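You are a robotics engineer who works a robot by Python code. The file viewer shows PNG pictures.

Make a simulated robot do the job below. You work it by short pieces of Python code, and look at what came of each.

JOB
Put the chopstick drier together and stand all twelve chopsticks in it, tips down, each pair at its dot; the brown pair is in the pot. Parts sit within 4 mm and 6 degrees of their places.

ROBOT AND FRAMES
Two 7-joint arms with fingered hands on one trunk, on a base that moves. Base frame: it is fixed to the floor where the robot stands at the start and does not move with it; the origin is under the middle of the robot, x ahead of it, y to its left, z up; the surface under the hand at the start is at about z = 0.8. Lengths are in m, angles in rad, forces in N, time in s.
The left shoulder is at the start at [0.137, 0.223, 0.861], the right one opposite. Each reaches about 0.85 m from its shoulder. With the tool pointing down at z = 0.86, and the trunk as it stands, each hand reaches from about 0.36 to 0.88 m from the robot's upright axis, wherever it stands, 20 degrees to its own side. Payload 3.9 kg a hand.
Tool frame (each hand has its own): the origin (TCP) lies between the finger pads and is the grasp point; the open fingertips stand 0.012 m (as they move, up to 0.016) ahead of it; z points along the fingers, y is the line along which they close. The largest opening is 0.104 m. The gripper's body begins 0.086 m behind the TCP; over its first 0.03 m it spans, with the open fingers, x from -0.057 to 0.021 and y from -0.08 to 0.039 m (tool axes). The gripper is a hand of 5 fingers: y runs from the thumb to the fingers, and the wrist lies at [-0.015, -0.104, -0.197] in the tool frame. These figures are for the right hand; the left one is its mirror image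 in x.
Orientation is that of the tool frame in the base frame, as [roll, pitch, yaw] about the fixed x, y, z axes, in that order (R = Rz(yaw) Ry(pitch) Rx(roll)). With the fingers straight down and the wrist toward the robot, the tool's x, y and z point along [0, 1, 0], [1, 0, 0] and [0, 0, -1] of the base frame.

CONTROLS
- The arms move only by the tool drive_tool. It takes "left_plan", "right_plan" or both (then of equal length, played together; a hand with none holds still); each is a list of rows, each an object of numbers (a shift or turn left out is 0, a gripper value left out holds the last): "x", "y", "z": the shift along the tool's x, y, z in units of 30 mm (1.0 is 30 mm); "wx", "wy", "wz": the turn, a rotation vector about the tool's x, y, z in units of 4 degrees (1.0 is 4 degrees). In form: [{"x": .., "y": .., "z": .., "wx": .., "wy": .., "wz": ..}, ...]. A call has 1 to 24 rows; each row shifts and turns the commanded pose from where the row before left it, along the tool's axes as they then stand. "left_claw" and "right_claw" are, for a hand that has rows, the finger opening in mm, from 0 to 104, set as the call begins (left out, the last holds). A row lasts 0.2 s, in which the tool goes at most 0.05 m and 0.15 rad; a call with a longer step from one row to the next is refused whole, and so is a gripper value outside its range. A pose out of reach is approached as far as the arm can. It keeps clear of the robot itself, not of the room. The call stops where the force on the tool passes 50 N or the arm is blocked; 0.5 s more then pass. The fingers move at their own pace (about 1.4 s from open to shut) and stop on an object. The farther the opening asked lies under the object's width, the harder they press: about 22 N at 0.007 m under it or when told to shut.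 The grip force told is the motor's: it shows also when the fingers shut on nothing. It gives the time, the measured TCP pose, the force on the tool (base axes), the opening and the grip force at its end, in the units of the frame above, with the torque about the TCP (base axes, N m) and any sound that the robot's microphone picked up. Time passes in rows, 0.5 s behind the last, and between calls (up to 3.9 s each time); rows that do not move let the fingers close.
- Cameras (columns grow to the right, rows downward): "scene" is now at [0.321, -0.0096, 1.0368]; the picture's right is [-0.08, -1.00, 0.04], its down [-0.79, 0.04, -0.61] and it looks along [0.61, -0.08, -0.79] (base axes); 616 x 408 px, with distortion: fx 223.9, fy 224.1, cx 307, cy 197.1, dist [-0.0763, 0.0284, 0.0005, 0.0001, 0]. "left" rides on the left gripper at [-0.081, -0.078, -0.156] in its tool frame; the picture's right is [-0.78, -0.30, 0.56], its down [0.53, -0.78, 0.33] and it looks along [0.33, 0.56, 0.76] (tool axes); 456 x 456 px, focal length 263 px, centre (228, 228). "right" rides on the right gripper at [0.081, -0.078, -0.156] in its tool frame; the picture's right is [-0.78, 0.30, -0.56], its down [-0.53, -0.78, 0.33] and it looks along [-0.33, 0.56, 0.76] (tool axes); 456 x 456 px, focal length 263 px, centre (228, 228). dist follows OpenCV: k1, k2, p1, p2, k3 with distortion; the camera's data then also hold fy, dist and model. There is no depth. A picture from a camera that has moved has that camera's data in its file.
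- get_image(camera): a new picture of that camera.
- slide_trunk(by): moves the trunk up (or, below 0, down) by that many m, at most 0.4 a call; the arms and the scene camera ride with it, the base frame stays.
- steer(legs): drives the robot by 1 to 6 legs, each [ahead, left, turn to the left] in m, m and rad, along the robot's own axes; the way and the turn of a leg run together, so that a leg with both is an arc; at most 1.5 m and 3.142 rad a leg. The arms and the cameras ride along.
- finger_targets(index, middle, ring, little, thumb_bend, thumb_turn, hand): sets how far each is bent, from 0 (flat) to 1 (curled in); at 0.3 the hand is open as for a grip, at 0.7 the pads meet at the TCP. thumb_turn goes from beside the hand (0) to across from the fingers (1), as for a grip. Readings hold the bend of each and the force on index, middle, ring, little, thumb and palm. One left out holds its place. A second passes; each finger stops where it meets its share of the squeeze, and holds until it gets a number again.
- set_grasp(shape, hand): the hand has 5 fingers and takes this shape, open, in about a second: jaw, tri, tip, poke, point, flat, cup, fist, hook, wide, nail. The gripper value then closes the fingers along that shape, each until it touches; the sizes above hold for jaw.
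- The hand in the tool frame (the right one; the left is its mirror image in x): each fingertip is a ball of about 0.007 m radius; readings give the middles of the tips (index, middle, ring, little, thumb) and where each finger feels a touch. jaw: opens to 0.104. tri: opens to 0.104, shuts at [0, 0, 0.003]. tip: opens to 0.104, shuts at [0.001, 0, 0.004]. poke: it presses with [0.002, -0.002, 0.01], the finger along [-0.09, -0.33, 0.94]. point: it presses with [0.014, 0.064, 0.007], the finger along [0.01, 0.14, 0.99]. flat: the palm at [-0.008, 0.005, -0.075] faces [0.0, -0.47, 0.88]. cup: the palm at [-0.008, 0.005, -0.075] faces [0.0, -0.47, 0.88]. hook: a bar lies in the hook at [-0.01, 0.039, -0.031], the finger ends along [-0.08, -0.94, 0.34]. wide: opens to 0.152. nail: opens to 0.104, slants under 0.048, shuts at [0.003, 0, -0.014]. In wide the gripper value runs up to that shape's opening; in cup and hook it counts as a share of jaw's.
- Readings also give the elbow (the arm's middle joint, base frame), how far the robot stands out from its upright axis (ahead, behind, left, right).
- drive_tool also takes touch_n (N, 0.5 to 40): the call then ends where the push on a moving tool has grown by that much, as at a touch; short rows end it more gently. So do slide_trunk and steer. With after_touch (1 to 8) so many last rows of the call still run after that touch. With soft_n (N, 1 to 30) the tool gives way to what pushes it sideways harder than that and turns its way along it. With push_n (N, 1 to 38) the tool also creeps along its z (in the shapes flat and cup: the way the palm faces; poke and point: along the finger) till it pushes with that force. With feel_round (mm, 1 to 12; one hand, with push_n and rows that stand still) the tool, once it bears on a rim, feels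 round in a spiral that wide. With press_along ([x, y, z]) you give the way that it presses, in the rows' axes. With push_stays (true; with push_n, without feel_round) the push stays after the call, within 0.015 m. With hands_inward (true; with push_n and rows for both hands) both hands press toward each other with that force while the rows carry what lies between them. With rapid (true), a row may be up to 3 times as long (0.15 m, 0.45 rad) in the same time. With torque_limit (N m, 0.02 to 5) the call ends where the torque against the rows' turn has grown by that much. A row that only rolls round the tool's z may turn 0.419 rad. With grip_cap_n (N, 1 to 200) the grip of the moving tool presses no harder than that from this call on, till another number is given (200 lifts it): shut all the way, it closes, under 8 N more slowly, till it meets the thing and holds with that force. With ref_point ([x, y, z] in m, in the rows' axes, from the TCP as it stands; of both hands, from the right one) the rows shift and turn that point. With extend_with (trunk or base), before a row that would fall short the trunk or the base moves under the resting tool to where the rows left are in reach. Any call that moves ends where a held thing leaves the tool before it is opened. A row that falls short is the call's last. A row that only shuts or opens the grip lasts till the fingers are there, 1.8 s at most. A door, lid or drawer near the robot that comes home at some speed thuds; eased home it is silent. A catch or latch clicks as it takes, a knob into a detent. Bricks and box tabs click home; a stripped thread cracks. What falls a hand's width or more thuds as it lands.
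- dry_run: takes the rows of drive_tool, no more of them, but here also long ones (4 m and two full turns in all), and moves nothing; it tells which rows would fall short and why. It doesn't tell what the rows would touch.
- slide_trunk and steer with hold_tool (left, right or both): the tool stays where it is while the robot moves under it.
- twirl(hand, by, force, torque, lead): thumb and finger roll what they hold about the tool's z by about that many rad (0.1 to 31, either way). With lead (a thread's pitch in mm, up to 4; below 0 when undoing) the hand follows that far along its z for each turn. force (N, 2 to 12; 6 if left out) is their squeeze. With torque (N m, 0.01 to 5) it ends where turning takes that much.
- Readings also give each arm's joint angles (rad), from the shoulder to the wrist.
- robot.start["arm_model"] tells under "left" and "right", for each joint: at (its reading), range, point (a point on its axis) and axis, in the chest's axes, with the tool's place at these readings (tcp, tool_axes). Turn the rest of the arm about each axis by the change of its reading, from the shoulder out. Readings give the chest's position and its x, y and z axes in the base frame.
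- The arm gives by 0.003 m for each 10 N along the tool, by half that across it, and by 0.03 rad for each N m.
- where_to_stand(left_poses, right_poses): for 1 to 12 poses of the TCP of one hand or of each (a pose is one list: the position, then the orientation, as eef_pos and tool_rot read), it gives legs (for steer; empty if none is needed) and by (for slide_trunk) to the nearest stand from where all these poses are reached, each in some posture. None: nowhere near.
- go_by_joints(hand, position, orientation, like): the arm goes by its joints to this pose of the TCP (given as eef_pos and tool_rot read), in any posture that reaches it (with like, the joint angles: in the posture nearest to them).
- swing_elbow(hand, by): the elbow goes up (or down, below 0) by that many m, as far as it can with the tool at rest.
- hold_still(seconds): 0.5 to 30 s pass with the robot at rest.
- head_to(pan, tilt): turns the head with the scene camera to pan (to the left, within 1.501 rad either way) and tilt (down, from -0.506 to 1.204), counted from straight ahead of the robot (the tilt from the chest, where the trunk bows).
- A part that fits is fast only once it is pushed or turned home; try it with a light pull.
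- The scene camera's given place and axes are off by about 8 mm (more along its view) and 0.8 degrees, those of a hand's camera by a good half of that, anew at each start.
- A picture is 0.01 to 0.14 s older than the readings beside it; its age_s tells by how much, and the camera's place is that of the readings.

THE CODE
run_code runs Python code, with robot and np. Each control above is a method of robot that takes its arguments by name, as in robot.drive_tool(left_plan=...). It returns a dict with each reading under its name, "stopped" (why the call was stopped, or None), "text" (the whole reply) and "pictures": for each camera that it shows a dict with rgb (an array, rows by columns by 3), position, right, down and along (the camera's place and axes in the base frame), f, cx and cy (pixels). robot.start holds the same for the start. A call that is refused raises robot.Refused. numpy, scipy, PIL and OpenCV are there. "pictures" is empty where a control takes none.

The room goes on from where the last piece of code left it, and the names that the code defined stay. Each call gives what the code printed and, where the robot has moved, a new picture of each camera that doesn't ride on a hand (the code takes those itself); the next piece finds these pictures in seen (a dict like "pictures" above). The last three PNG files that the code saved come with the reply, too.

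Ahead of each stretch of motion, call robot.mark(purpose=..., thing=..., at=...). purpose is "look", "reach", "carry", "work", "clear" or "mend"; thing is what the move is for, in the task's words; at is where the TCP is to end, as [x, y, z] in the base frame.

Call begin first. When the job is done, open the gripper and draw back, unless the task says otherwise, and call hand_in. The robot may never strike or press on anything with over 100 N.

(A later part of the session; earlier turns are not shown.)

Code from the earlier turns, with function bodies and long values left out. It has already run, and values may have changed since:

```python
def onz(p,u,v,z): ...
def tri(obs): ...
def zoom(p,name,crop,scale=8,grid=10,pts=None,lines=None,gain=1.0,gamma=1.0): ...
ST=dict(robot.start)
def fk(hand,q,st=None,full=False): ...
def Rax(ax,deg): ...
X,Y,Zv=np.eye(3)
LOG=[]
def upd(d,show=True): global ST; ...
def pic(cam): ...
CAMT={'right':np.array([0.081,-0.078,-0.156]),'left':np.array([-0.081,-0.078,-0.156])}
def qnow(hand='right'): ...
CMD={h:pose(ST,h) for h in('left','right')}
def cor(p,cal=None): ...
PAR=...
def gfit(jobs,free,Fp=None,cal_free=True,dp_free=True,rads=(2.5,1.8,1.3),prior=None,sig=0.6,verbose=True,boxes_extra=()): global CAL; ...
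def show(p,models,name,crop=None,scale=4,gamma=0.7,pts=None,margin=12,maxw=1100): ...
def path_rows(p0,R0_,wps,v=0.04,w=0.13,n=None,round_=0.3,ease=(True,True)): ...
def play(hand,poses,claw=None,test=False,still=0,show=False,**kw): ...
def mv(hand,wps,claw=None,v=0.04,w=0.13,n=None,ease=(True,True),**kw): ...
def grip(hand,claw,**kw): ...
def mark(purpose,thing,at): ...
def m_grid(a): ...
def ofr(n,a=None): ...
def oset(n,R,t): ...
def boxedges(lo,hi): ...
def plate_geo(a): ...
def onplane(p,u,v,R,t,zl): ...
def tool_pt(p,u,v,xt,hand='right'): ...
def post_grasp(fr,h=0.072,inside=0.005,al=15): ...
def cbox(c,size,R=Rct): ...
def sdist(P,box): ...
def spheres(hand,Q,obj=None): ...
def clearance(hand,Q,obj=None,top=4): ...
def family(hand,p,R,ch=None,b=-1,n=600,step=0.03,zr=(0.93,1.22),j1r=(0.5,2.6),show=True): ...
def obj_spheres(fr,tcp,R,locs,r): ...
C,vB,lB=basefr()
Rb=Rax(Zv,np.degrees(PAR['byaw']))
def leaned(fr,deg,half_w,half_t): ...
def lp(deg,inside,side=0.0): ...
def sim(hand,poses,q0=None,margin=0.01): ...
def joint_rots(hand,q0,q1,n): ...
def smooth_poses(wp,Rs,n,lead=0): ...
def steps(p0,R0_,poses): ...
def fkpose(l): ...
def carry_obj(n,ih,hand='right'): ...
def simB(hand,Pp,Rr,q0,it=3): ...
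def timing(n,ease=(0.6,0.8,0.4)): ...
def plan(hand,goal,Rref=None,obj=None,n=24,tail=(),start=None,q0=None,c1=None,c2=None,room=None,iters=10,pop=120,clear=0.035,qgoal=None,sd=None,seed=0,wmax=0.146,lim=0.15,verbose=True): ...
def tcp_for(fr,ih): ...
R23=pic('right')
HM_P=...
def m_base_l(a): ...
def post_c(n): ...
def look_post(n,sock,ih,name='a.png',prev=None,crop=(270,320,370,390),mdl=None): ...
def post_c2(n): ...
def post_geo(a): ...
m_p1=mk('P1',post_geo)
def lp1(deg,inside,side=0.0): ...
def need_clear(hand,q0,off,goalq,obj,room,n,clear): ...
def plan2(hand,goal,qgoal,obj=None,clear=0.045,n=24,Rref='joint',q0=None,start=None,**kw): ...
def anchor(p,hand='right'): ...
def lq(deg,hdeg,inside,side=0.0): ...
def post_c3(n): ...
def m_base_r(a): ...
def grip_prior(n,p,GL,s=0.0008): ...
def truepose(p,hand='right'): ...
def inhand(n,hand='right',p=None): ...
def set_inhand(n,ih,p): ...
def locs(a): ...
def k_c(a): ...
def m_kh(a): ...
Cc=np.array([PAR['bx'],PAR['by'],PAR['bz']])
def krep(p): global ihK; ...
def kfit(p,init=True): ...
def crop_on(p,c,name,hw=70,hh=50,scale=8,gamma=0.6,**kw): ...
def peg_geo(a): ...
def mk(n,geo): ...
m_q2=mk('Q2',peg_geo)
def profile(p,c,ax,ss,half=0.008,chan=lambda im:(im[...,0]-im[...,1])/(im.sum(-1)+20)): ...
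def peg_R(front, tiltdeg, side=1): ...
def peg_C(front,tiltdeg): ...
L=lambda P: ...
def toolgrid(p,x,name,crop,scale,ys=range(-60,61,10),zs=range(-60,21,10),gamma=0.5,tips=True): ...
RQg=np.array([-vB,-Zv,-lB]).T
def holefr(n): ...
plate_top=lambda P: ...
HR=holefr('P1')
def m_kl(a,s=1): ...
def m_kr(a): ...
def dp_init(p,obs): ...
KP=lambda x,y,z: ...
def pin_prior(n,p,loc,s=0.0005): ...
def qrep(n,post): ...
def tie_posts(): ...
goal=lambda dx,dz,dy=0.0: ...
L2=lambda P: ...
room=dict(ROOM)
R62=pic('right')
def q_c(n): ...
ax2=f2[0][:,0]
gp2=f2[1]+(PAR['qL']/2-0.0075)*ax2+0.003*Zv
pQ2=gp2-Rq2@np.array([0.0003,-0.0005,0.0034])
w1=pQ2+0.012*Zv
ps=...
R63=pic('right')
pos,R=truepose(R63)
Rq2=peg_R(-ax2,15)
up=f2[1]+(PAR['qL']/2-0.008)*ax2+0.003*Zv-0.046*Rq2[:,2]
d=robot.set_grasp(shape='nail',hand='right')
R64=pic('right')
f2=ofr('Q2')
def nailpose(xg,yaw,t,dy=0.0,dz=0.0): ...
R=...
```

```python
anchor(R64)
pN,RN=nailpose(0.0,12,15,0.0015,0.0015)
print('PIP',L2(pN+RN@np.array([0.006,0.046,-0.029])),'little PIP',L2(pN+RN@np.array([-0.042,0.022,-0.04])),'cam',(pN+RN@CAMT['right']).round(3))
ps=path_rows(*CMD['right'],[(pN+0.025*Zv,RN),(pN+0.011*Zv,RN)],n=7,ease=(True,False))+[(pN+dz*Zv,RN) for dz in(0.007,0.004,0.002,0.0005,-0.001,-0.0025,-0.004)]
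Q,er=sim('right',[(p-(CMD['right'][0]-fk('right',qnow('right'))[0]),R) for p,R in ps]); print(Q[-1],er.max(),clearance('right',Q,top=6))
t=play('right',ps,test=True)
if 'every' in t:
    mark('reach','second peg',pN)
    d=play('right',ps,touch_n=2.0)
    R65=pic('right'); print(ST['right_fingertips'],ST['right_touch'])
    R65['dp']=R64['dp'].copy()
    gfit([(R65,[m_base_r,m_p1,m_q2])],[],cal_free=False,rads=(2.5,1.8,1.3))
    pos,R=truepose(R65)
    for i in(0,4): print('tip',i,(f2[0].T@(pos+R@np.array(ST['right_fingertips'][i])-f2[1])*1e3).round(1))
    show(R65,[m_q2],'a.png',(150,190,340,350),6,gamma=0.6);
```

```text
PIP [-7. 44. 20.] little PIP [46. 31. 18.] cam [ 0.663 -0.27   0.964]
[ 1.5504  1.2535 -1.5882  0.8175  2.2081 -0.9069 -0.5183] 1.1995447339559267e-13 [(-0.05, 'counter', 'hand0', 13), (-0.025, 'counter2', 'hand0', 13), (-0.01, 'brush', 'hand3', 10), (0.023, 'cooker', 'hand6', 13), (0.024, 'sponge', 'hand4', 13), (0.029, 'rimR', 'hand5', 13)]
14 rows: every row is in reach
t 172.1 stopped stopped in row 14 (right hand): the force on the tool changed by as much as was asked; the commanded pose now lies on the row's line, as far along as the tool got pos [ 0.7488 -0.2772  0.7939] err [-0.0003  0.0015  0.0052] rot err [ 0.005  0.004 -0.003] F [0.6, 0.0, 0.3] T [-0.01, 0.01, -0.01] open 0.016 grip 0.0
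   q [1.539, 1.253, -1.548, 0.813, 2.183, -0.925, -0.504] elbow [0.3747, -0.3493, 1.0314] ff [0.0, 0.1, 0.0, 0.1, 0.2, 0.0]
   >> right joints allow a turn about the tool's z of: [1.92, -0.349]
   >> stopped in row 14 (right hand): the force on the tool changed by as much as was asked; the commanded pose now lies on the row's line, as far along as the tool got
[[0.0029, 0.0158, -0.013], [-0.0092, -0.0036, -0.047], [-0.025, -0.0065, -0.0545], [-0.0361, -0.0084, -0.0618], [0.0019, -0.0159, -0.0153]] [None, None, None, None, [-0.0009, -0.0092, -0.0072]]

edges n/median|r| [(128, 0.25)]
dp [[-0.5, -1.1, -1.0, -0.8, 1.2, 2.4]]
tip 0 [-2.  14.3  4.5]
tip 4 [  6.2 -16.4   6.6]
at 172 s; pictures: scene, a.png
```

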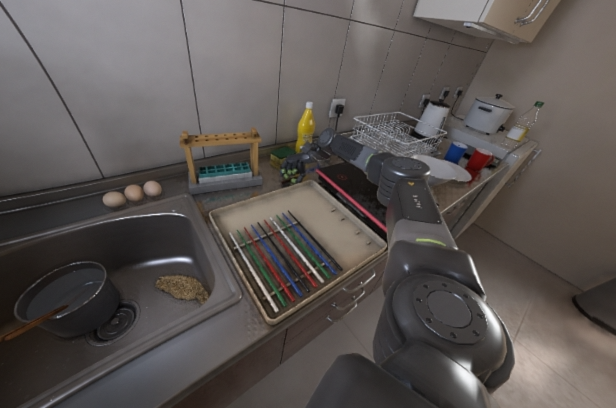

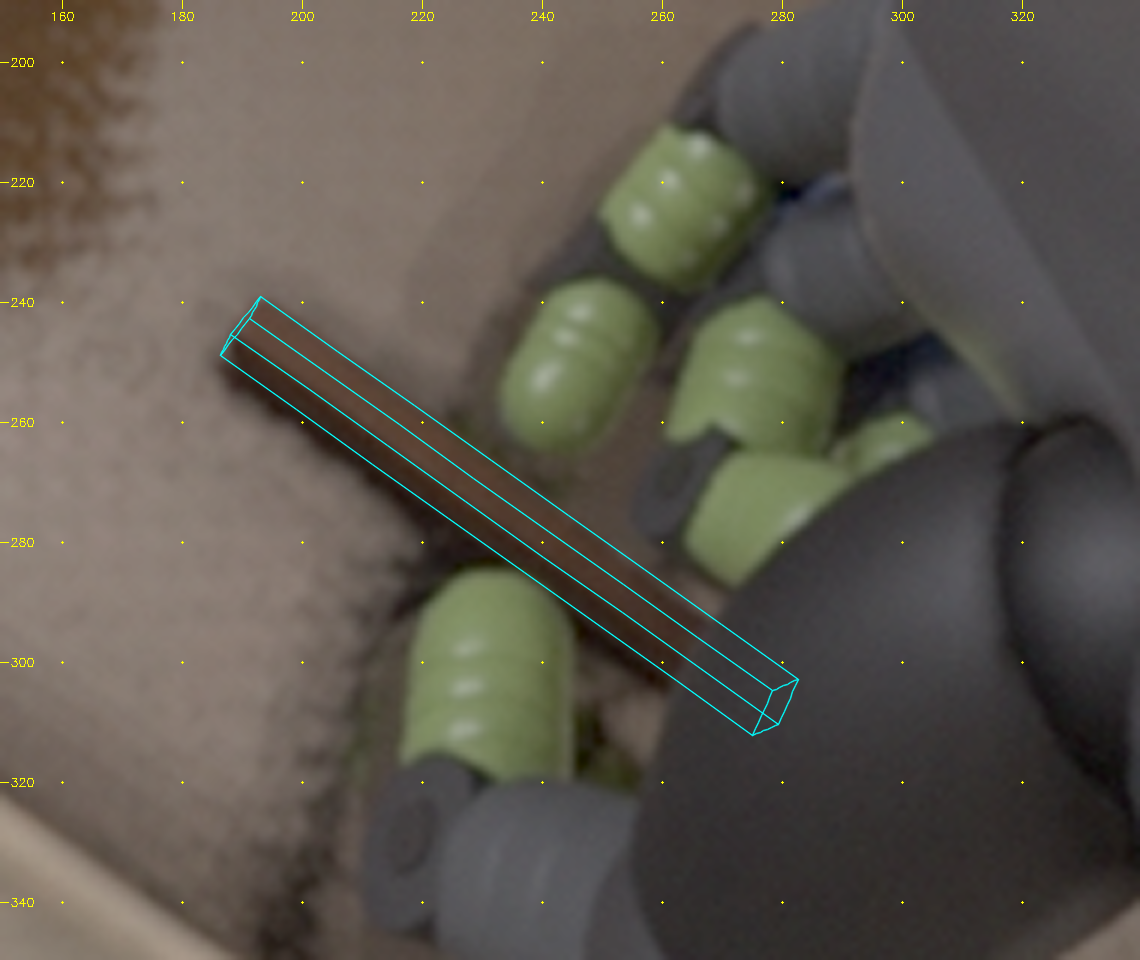

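```python
play('right',[],still=3,push_n=3); print(ST['right_touch'])
play('right',[],claw=0,still=1,push_n=3,grip_cap_n=5)
R66=pic('right'); print(ST['right_fingertips'],ST['right_touch'])
show(R66,[m_q2],'a.png',(150,190,340,350),6,gamma=0.6);
```

```text
t 173.3 stopped None pos [ 0.7474 -0.2774  0.7932] err [-0.0014 -0.0002 -0.0007] rot err [ 0.001 -0.003  0.   ] F [-0.8, -0.5, 2.6] T [-0.02, 0.04, 0.01] open 0.0164 grip 0.2
   q [1.536, 1.255, -1.546, 0.817, 2.185, -0.922, -0.504] elbow [0.3718, -0.3513, 1.0303] ff [0.0, 0.0, 0.0, 0.0, 3.0, 0.0]
   >> right joints allow a turn about the tool's z of: [1.92, -0.349]
[None, None, None, None, [-0.0016, -0.0158, -0.0084]]
t 174.2 stopped None pos [ 0.7475 -0.2769  0.793 ] err [ 0.0001  0.0005 -0.0002] rot err [0. 0. 0.] F [0.7, 0.4, 1.8] T [0.01, 0.03, 0.0] open 0.0064 grip 4.9
   q [1.534, 1.255, -1.548, 0.817, 2.185, -0.922, -0.504] elbow [0.3718, -0.3513, 1.0303] ff [1.9, 0.0, 0.0, 0.0, 1.4, 0.0]
   >> right joints allow a turn about the tool's z of: [1.92, -0.349]
[[0.0046, 0.0091, -0.0146], [-0.0092, -0.0036, -0.047], [-0.025, -0.0065, -0.0545], [-0.0361, -0.0084, -0.0618], [0.0031, -0.0119, -0.0147]] [[0.0008, 0.0081, -0.0108], None, None, None, [-0.0001, -0.0064, -0.0106]]
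at 174 s; pictures: scene, a.png
```

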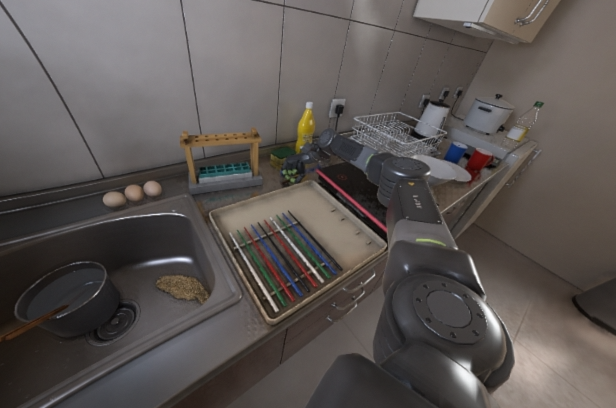

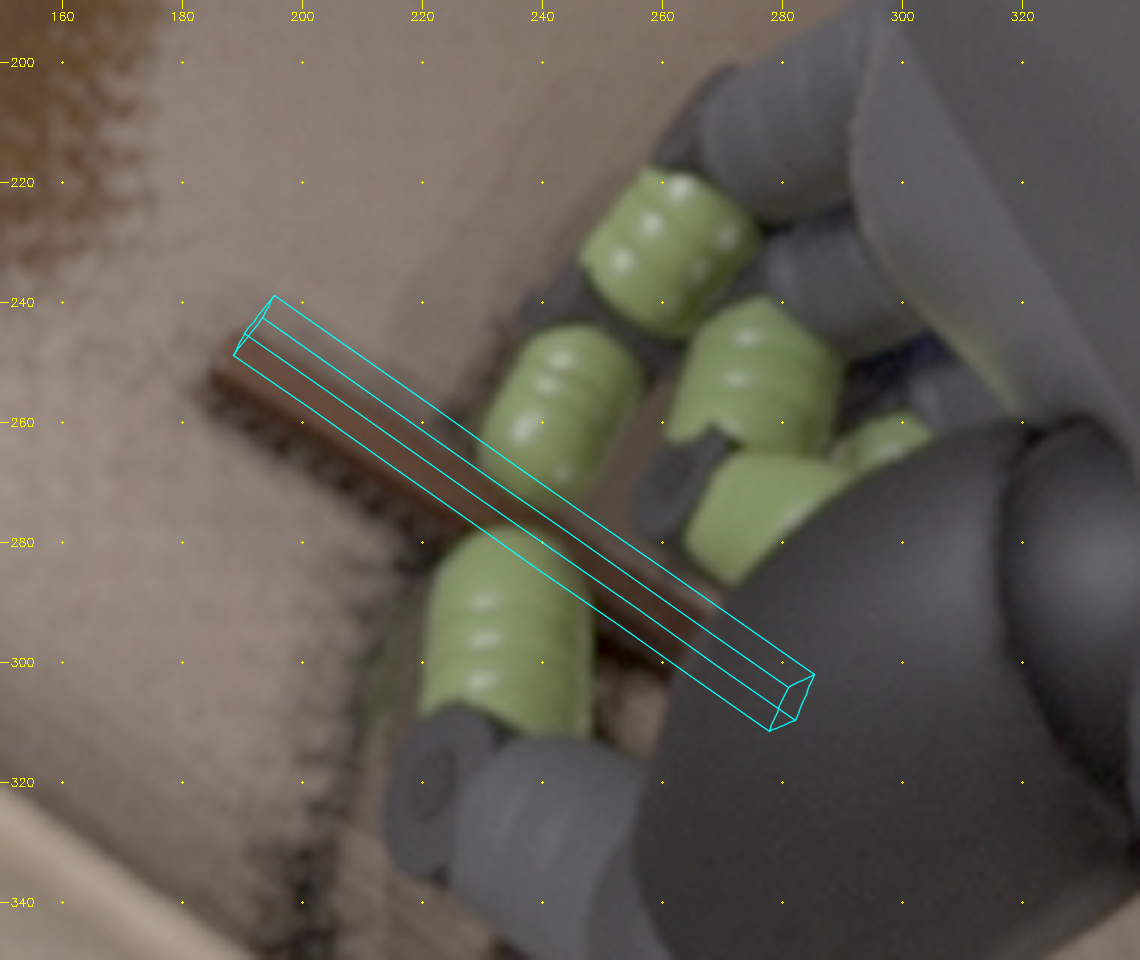

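```python
R66['dp']=R65['dp'].copy()
gfit([(R66,[m_base_r,m_p1])],[],cal_free=False,rads=(2.5,1.8,1.3))
Q2rest=ofr('Q2')
oset('Q2',Rax(Zv,7)@Q2rest[0],Q2rest[1]-0.002*Q2rest[0][:,1])
def hand_mask(p): return p.get('masks')
print(type(HM_P),np.shape(HM_P))
p,R=CMD['right']
mark('carry','second peg',HR-0.04*vB)
play('right',[(p+dz*Zv,R) for dz in(0.003,0.010,0.018,0.028,0.04)])
R67=pic('right'); print(ST['right_fingertips'],ST['right_touch'])
zoom(cor(R66),'a.png',(170,220,290,320),9,grid=10,gamma=0.55);
zoom(cor(R67),'b.png',(170,220,290,320),9,grid=10,gamma=0.55);
```

```text
edges n/median|r| [(81, 0.28)]
dp [[0.4, -0.4, -0.5, -1.0, -0.1, 2.9]]
<class 'list'> (26, 2)
t 175.7 stopped None pos [ 0.7501 -0.2772  0.831 ] err [ 0.0026 -0.0003 -0.002 ] rot err [-0.001  0.002 -0.   ] F [0.8, 0.3, -0.6] T [-0.02, 0.02, 0.02] open 0.005 grip 3.1
   q [1.621, 1.272, -1.527, 0.841, 2.094, -0.995, -0.435] elbow [0.37, -0.3511, 1.0405] ff [1.4, 0.1, 0.0, 0.0, 1.6, 0.0]
   >> right joints allow a turn about the tool's z of: [1.92, -0.349]
[[0.004, 0.0078, -0.0139], [-0.0076, -0.004, -0.0528], [-0.0258, -0.0063, -0.0608], [-0.0357, -0.0064, -0.0668], [0.0018, -0.0112, -0.0149]] [[0.0024, 0.0013, -0.0134], None, None, None, [0.0016, -0.0049, -0.0142]]
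at 176 s; pictures: scene, a.png, b.png
```

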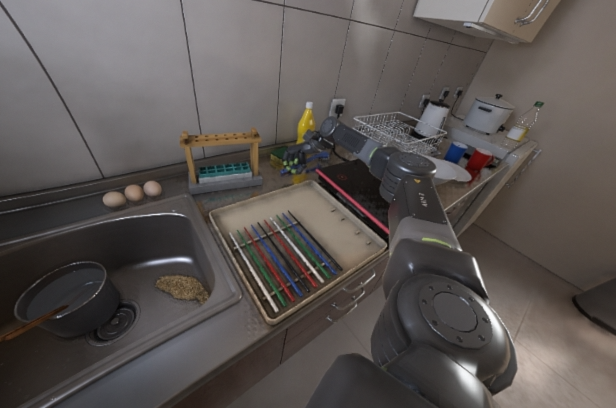

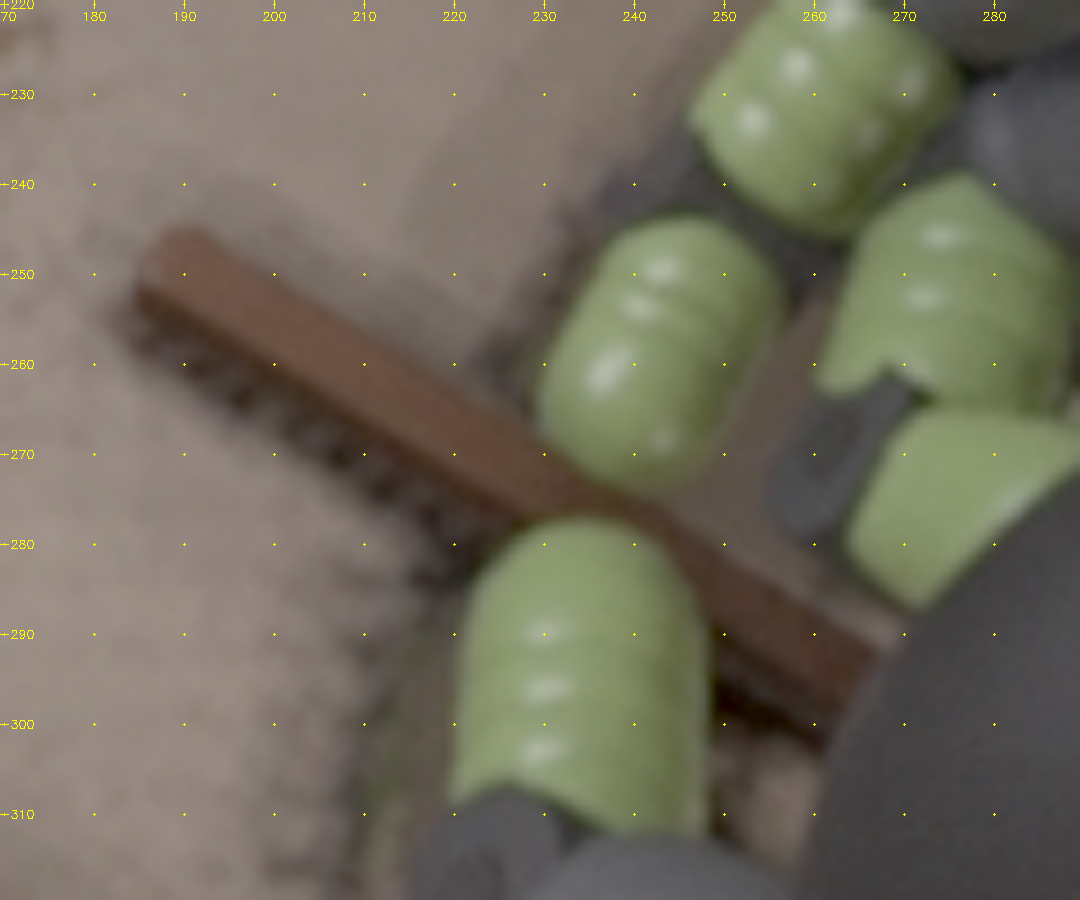

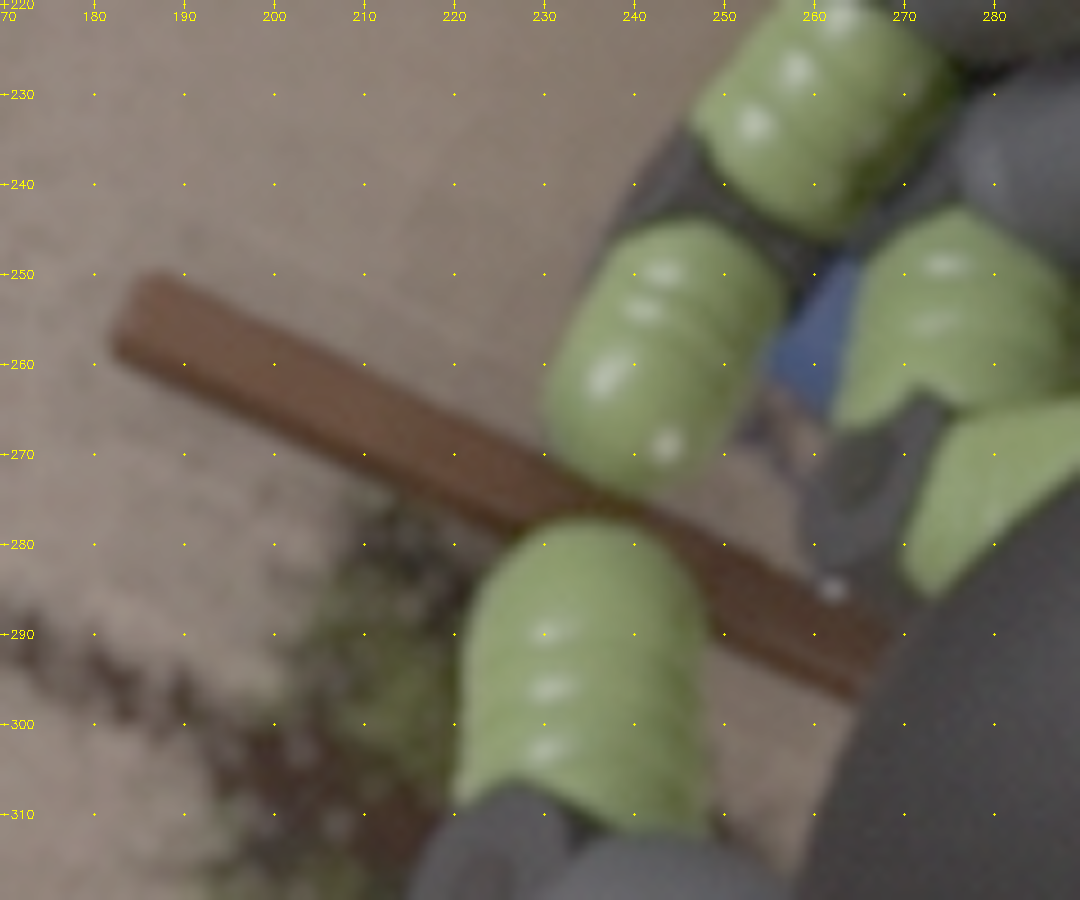

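```python
HM_N=[(228,268),(229,240),(245,212),(290,180),(456,150),(456,456),(350,456),(205,345),(219,305),(221,282),(232,276),(244,279),(249,290),(249,310),(259,312),(262,297),(270,287),(258,283),(256,270),(246,277),(236,275)]
R66['masks']=[HM_N]; R67['masks']=[HM_N]
gfit([(R66,[m_q2])],['Q2x','Q2y','Q2yaw'],cal_free=False,dp_free=False,rads=(3,2,1.3))
ihq=inhand('Q2',p=R66); print(ihq)
set_inhand('Q2',ihq,R67); PAR['Q2yaw']=0.1
gfit([(R67,[m_q2])],['Q2x','Q2y','Q2yaw'],cal_free=False,dp_free=False,rads=(3,2,1.3))
ihq=inhand('Q2',p=R67); print(ihq)
show(R66,[m_q2],'a.png',(170,220,290,320),9,gamma=0.55);show(R67,[m_q2],'b.png',(170,220,290,320),9,gamma=0.55);
HR=holefr('P1'); HR[2]=plate_top(HR)+0.003
g=tcp_for((RQg,HR-(0.0157+0.022+PAR['qL']/2)*vB+0.005*Zv),ihq); print(g)
family('right',g[0],g[1],step=0.04,zr=(0.98,1.15)); print(); family('right',g[0]+0.042*vB,g[1],step=0.04,zr=(0.98,1.15));
```

```text
Q2x=0.7474(0.1) Q2y=-0.2767(0.3) Q2yaw=-0.0475(4.3)
edges n/median|r| [(41, 0.19)]
(array([[-0.9557, -0.1268,  0.2657],
       [-0.132 ,  0.9912, -0.0018],
       [-0.2631, -0.0368, -0.9641]]), array([ 0.0036, -0.0006, -0.0094]))
Q2x=0.7483(0.1) Q2y=-0.2763(0.2) Q2yaw=0.1104(5.0)
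edges n/median|r| [(47, 0.27)]
(array([[-0.9638, -0.0206,  0.2657],
       [-0.022 ,  0.9998, -0.0022],
       [-0.2656, -0.0079, -0.964 ]]), array([ 0.0033, -0.0009, -0.0095]))
(array([ 0.7267, -0.1449,  0.9727]), array([[ 0.9393,  0.0221,  0.3424],
       [-0.3425,  0.0004,  0.9395],
       [ 0.0206, -0.9998,  0.0079]]))
       [ 0.96  1.2  -0.33  1.19  1.9  -1.39  2.15] [ 0.36 -0.36  0.98]
       [ 1.24  1.33 -0.83  1.19  2.15 -1.24  2.08] [ 0.35 -0.37  1.02]
       [ 1.92  1.38 -1.73  1.19  2.42 -1.12  1.96] [ 0.34 -0.38  1.06]
       [ 2.45  1.31 -2.46  1.19  2.69 -1.04  1.82] [ 0.34 -0.37  1.1 ]

       [ 1.2   1.04 -0.36  0.91  1.72 -1.52  2.05] [ 0.4  -0.31  0.98]
       [ 1.47  1.19 -1.01  0.91  2.13 -1.33  1.97] [ 0.39 -0.34  1.03]
       [ 1.88  1.22 -1.73  0.91  2.49 -1.2   1.86] [ 0.38 -0.34  1.07]
at 176 s; pictures: a.png, b.png
```

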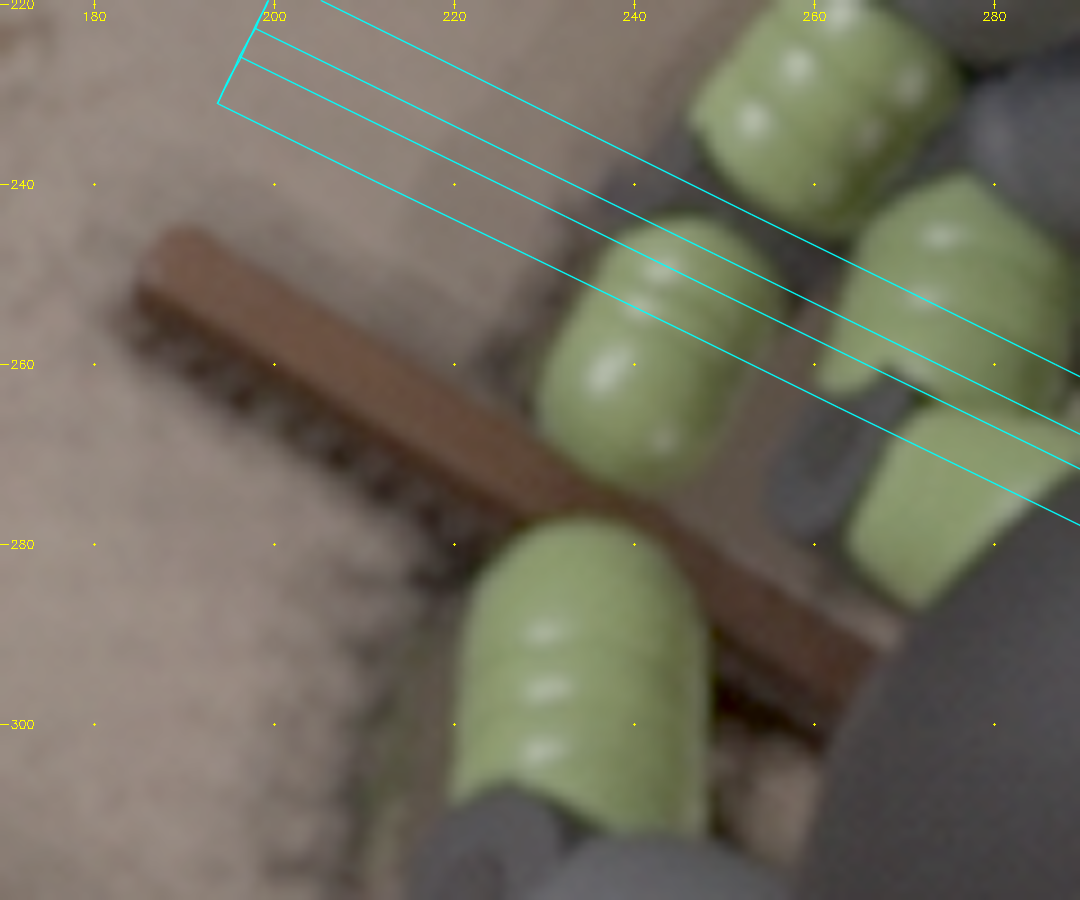

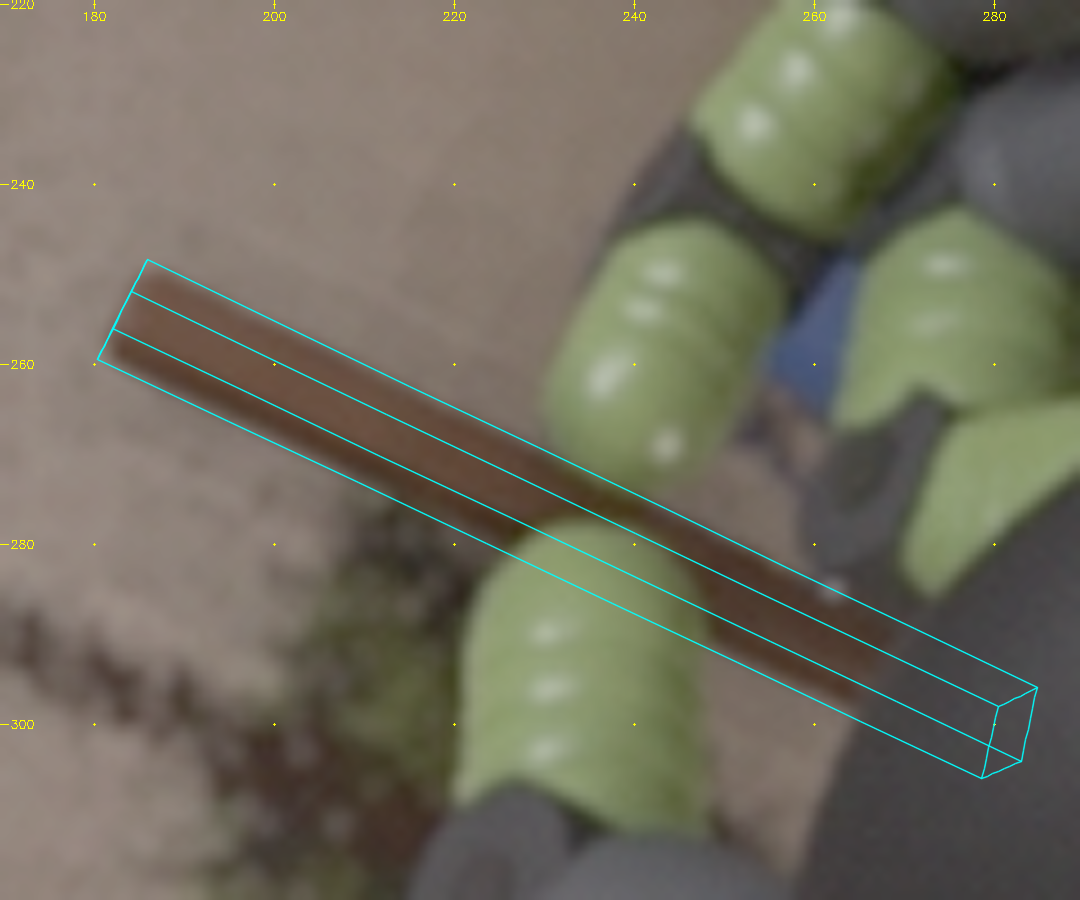

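```python
v=ihq[1]-CAMT['right']; v/=np.linalg.norm(v); ihq=(ihq[0],ihq[1]-0.001*v)
anchor(R67)
g=tcp_for((RQg,HR-(0.0157+0.022+PAR['qL']/2)*vB+0.005*Zv),ihq)
objQ=[list(ihq[1]+ihq[0]@np.array([x,0,0]))+[0.005] for x in(-0.034,-0.017,0.017,0.034)]
ps=plan2('right',g,[1.85,1.38,-1.65,1.19,2.4,-1.13,1.97],objQ,clear=0.035,n=19,c1=np.array([-0.01,0.0,0.08]),c2=np.array([-0.06,-0.03,0.0]),tail=[(g[0]+0.02*vB,g[1]),(g[0]+0.04*vB,g[1])],iters=16,room=room)
for p,R in ps[::2]: print((Rb.T@(p+R@(ihq[1]-0.037*ihq[0][:,0])-HR)*1e3).round(0),(Rb.T@(p-HR)*1e3).round(0),(Rb.T@(p+R@CAMT['right']-HR)*1e3).round(0))
t=play('right',ps,test=True)
```

```text
cost 0.54 {'err': 0.0, 'margin': 0.447, 'dp': 0.015, 'dw': 0.142, 'dq': 0.164, 'length': 0.209, 'turn': 2.356, 'clear': -0.004} q end [ 1.8   1.24 -1.59  0.94  2.42 -1.22  1.9 ] x [-0.    0.06  0.06 -0.06 -0.06 -0.07  0.03 -0.1   0.09 -0.11]
   tcp [[0.75, -0.27, 0.84], [0.73, -0.24, 0.87], [0.71, -0.21, 0.9], [0.7, -0.19, 0.92], [0.72, -0.16, 0.96]] elbow z [1.04 1.05 1.05 1.05 1.05 1.05 1.06] [(-0.002, 'counter', 'hand0', 0), (0.01, 'postR', 'obj0', 18), (0.013, 'plate', 'obj0', 18)]
[ -57.  -79. -120.] [ -43. -114. -132.] [-123. -112.   43.]
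[-56. -61. -98.] [ -50.  -97. -115.] [-108. -101.   69.]
[-57. -49. -79.] [ -60.  -83. -100.] [ -92. -100.   89.]
[-60. -41. -62.] [-71. -71. -86.] [ -77. -108.  103.]
[-63. -36. -48.] [-82. -59. -72.] [ -64. -122.  109.]
[-64. -31. -36.] [-91. -48. -59.] [ -54. -138.  107.]
[-63. -26. -25.] [-95. -36. -45.] [ -48. -154.  100.]
[-58. -19. -14.] [-94. -21. -28.] [ -44. -164.   90.]
[-47.  -9.  -3.] [-85.  -2.  -9.] [ -42. -165.   83.]
[-38.   0.   5.] [-76.  11.   4.] [ -41. -161.   82.]
19 rows: every row is in reach
at 176 s; pictures: scene
```

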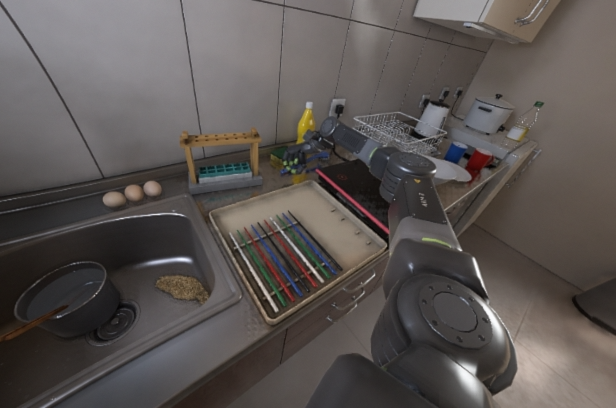

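```python
play('right',ps)
R68=pic('right'); S68=pic('scene'); R68['masks']=[HM_N]; print(ST['right_fingertips'],ST['right_touch'])
set_inhand('Q2',ihq,R68)
show(R68,[m_q2,m_p1,m_kr],'a.png',(70,150,300,350),5,gamma=0.6);
show(S68,[m_q2,m_p1,m_kr],'b.png',(235,120,285,165),22);
zoom(cor(R68),'c.png',(120,200,230,290),10,grid=10,gamma=0.6);
```

```text
t 177.9 stopped stopped in row 10 (right hand): the held thing left the tool; the commanded pose is now the measured one pos [ 0.7208 -0.2214  0.8861] err [-0.0058 -0.0774 -0.0862] rot err [-0.729 -0.871  0.887] F [0.2, 0.5, -0.2] T [0.0, 0.01, -0.02] open 0.0 grip 3.4
   q [1.712, 1.326, -1.522, 0.993, 2.056, -1.171, 0.576] elbow [0.3601, -0.3657, 1.051] ff [0.0, 0.0, 0.0, 0.0, 0.0, 0.0]
   >> right joints allow a turn about the tool's z of: [1.047, -1.047]
   >> stopped in row 10 (right hand): the held thing left the tool; the commanded pose is now the measured one
[[0.0044, 0.0049, -0.0133], [-0.0088, -0.0036, -0.0478], [-0.0247, -0.007, -0.0565], [-0.0359, -0.0089, -0.0621], [0.0022, -0.0063, -0.0149]] [[0.0024, 0.0013, -0.0134], None, None, None, [0.0016, -0.0049, -0.0142]]
at 178 s; pictures: scene, a.png, b.png, c.png
```

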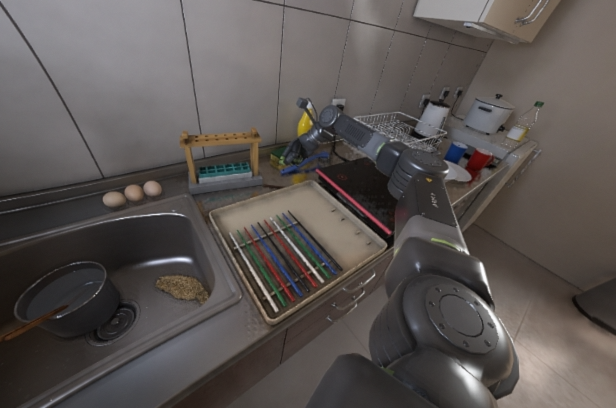

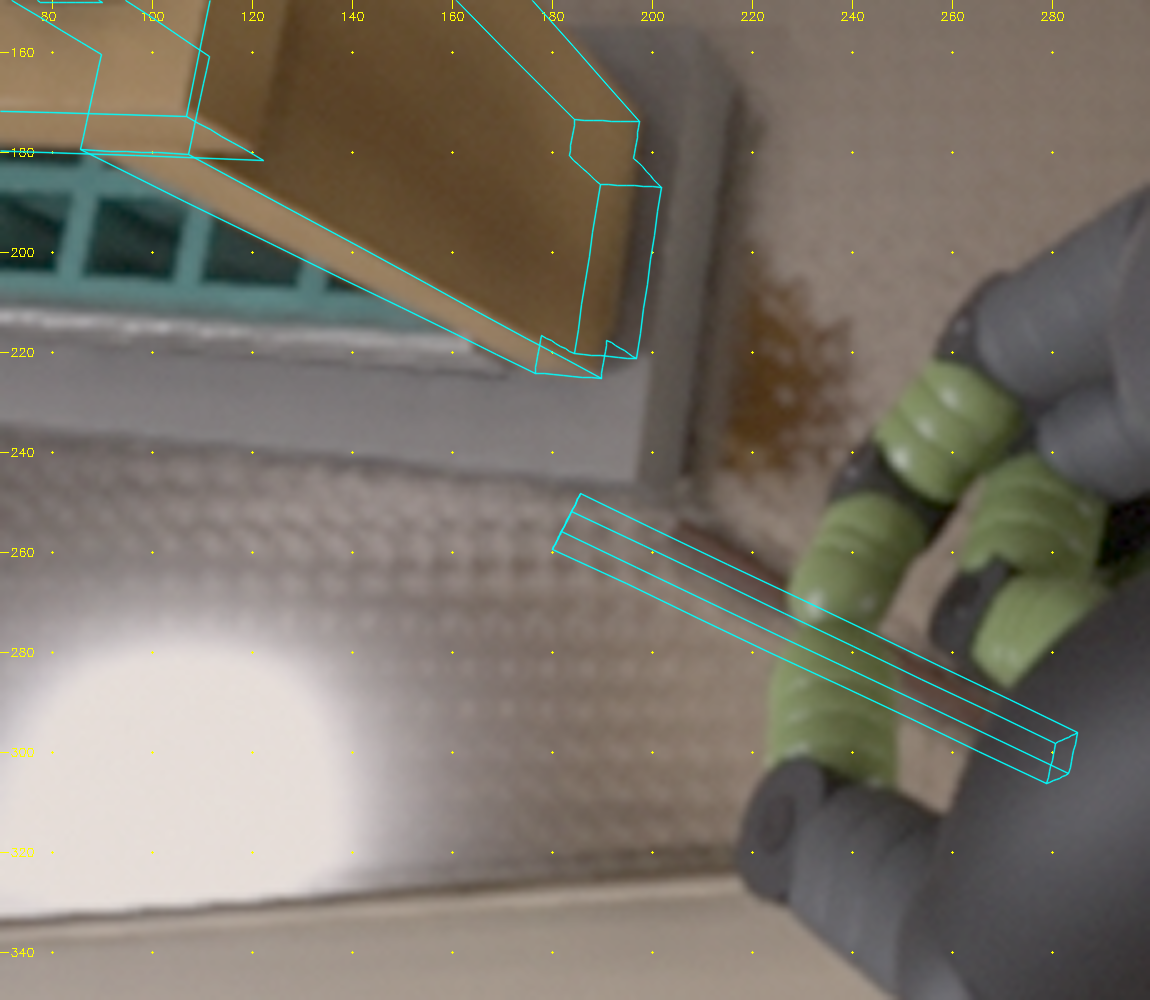

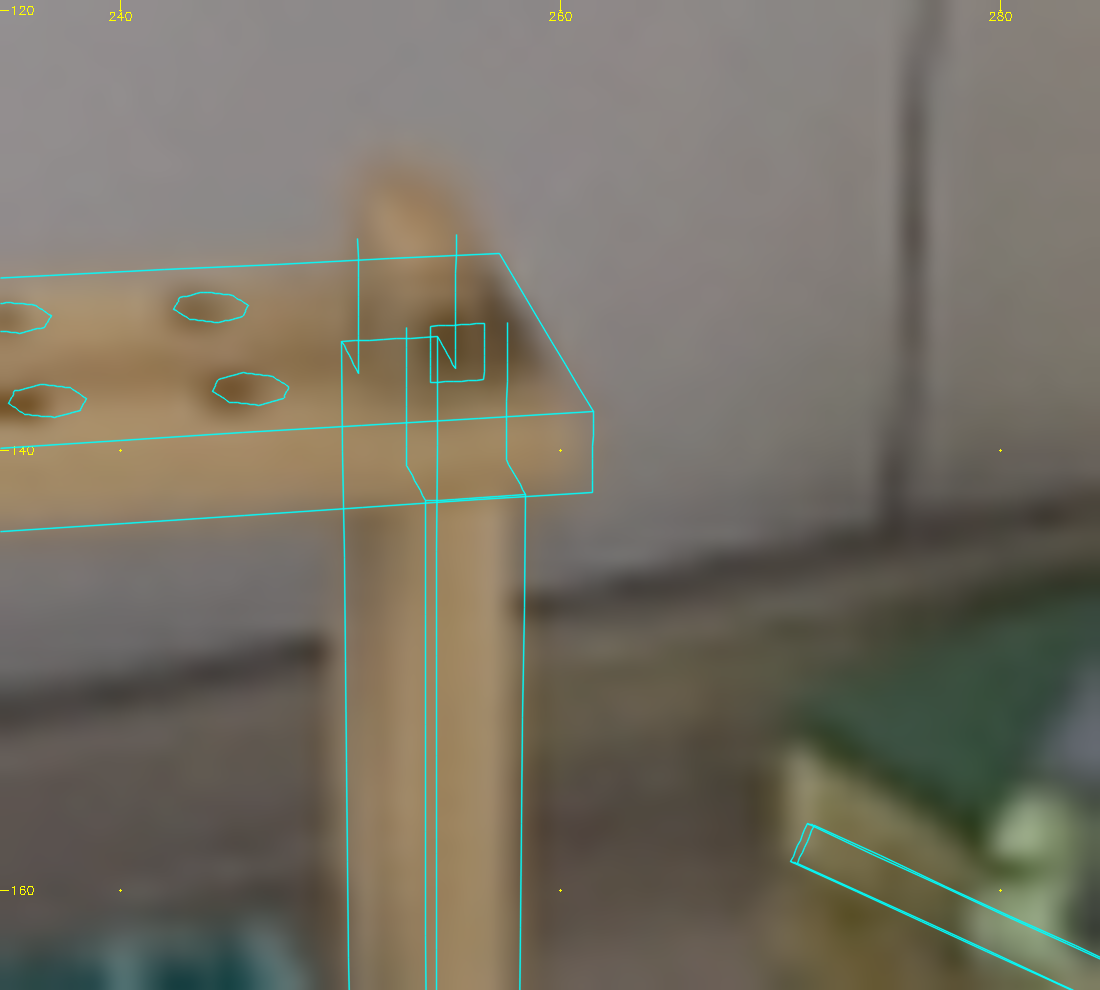

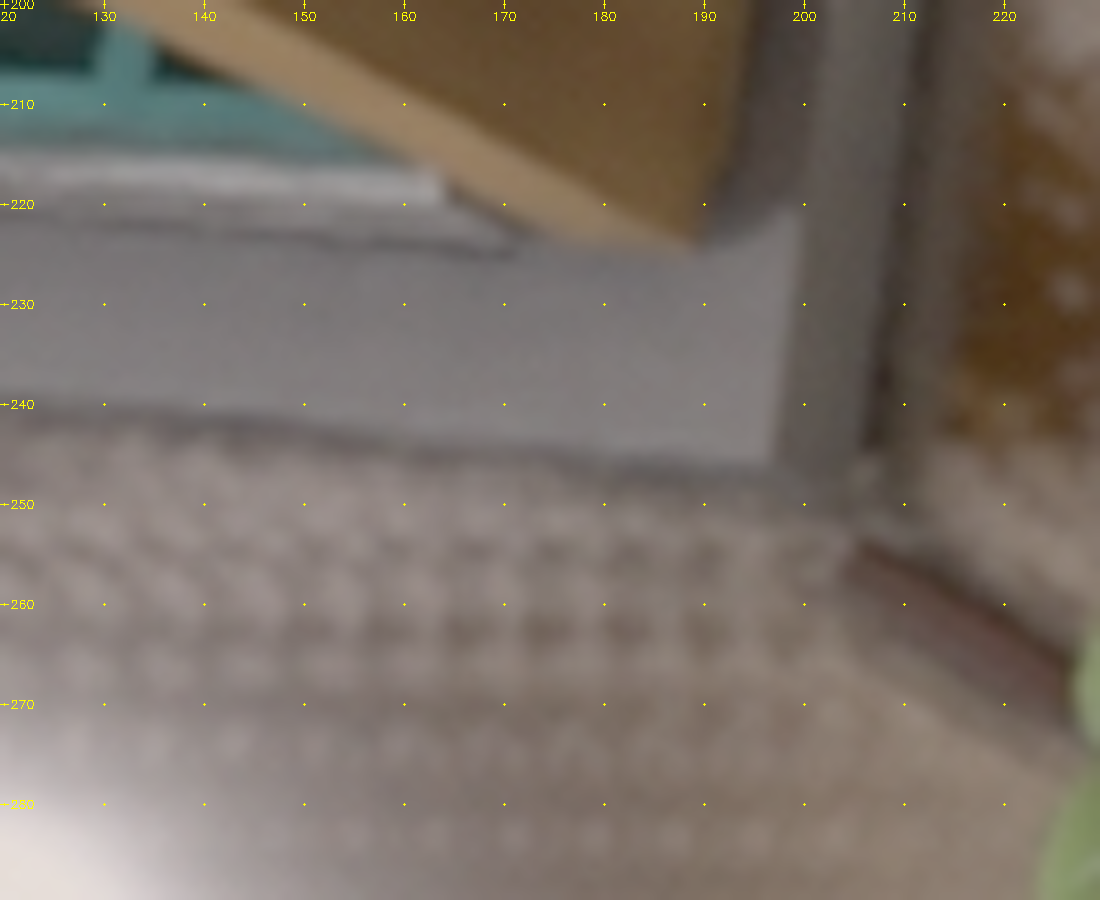

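```python
gfit([(R68,[m_base_r,m_p1,m_grid])],[],cal_free=False,rads=(2.5,1.8,1.3))
a=onz(cor(R68),205,256,0.8025); b=onz(cor(R68),262,291.5,0.8025); print(a,b,np.linalg.norm(a-b))
d=(b-a)/np.linalg.norm(b-a); oset('Q2',np.array([d,np.cross(Zv,d),Zv]).T,a+0.037*d-0.0003*Zv)
show(R68,[m_q2],'a.png',(190,235,290,315),10,gamma=0.55);
zoom(cor(R68),'b.png',(190,235,290,315),10,grid=10,gamma=0.55);
show(S68,[m_q2],'c.png',(245,160,315,205),15);
print(ofr('Q2')); print('base corner',Cc-0.0484*vB-0.1162*lB)
print([l.get('sound') or [k for k in l if 'sound' in k] for l in LOG[-2:]], LOG[-1]['text'][-600:])
```

```text
edges n/median|r| [(353, 0.21)]
dp [[-0.1, 1.3, -1.1, -2.5, 0.3, -0.6]]
[ 0.7449 -0.1739  0.8025] [ 0.7113 -0.2351  0.8025] 0.06983569524816116
(array([[-0.481 ,  0.8767,  0.    ],
       [-0.8767, -0.481 ,  0.    ],
       [ 0.    ,  0.    ,  1.    ]]), array([ 0.7271, -0.2063,  0.8022]))
base corner [ 0.7516 -0.1729  0.8275]
[[], []] 0022, -0.0063, -0.0149]]
right_joint angles: [1.712, 1.326, -1.522, 0.993, 2.056, -1.171, 0.576]
right_elbow: [0.3601, -0.3657, 1.051]
right joints allow a turn about the tool's z of: [1.047, -1.047]
trunk travel left (down, up): [-0.177, 0.214]
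robot x, y, heading: [-0.0069, 0.0614, 0.428]
stands out: [0.584, 0.423, 0.43, 0.714]
chest position: [0.0134, 0.0651, 1.0596]
chest axes: [[0.898, 0.4077, -0.1652], [-0.4131, 0.9107, 0.0018], [0.1512, 0.0666, 0.9863]]
head pan, tilt: [-0.92, 0.578]
stopped in row 10 (right hand): the held thing left the tool; the commanded pose is now the measured one
at 178 s; pictures: a.png, b.png, c.png
```

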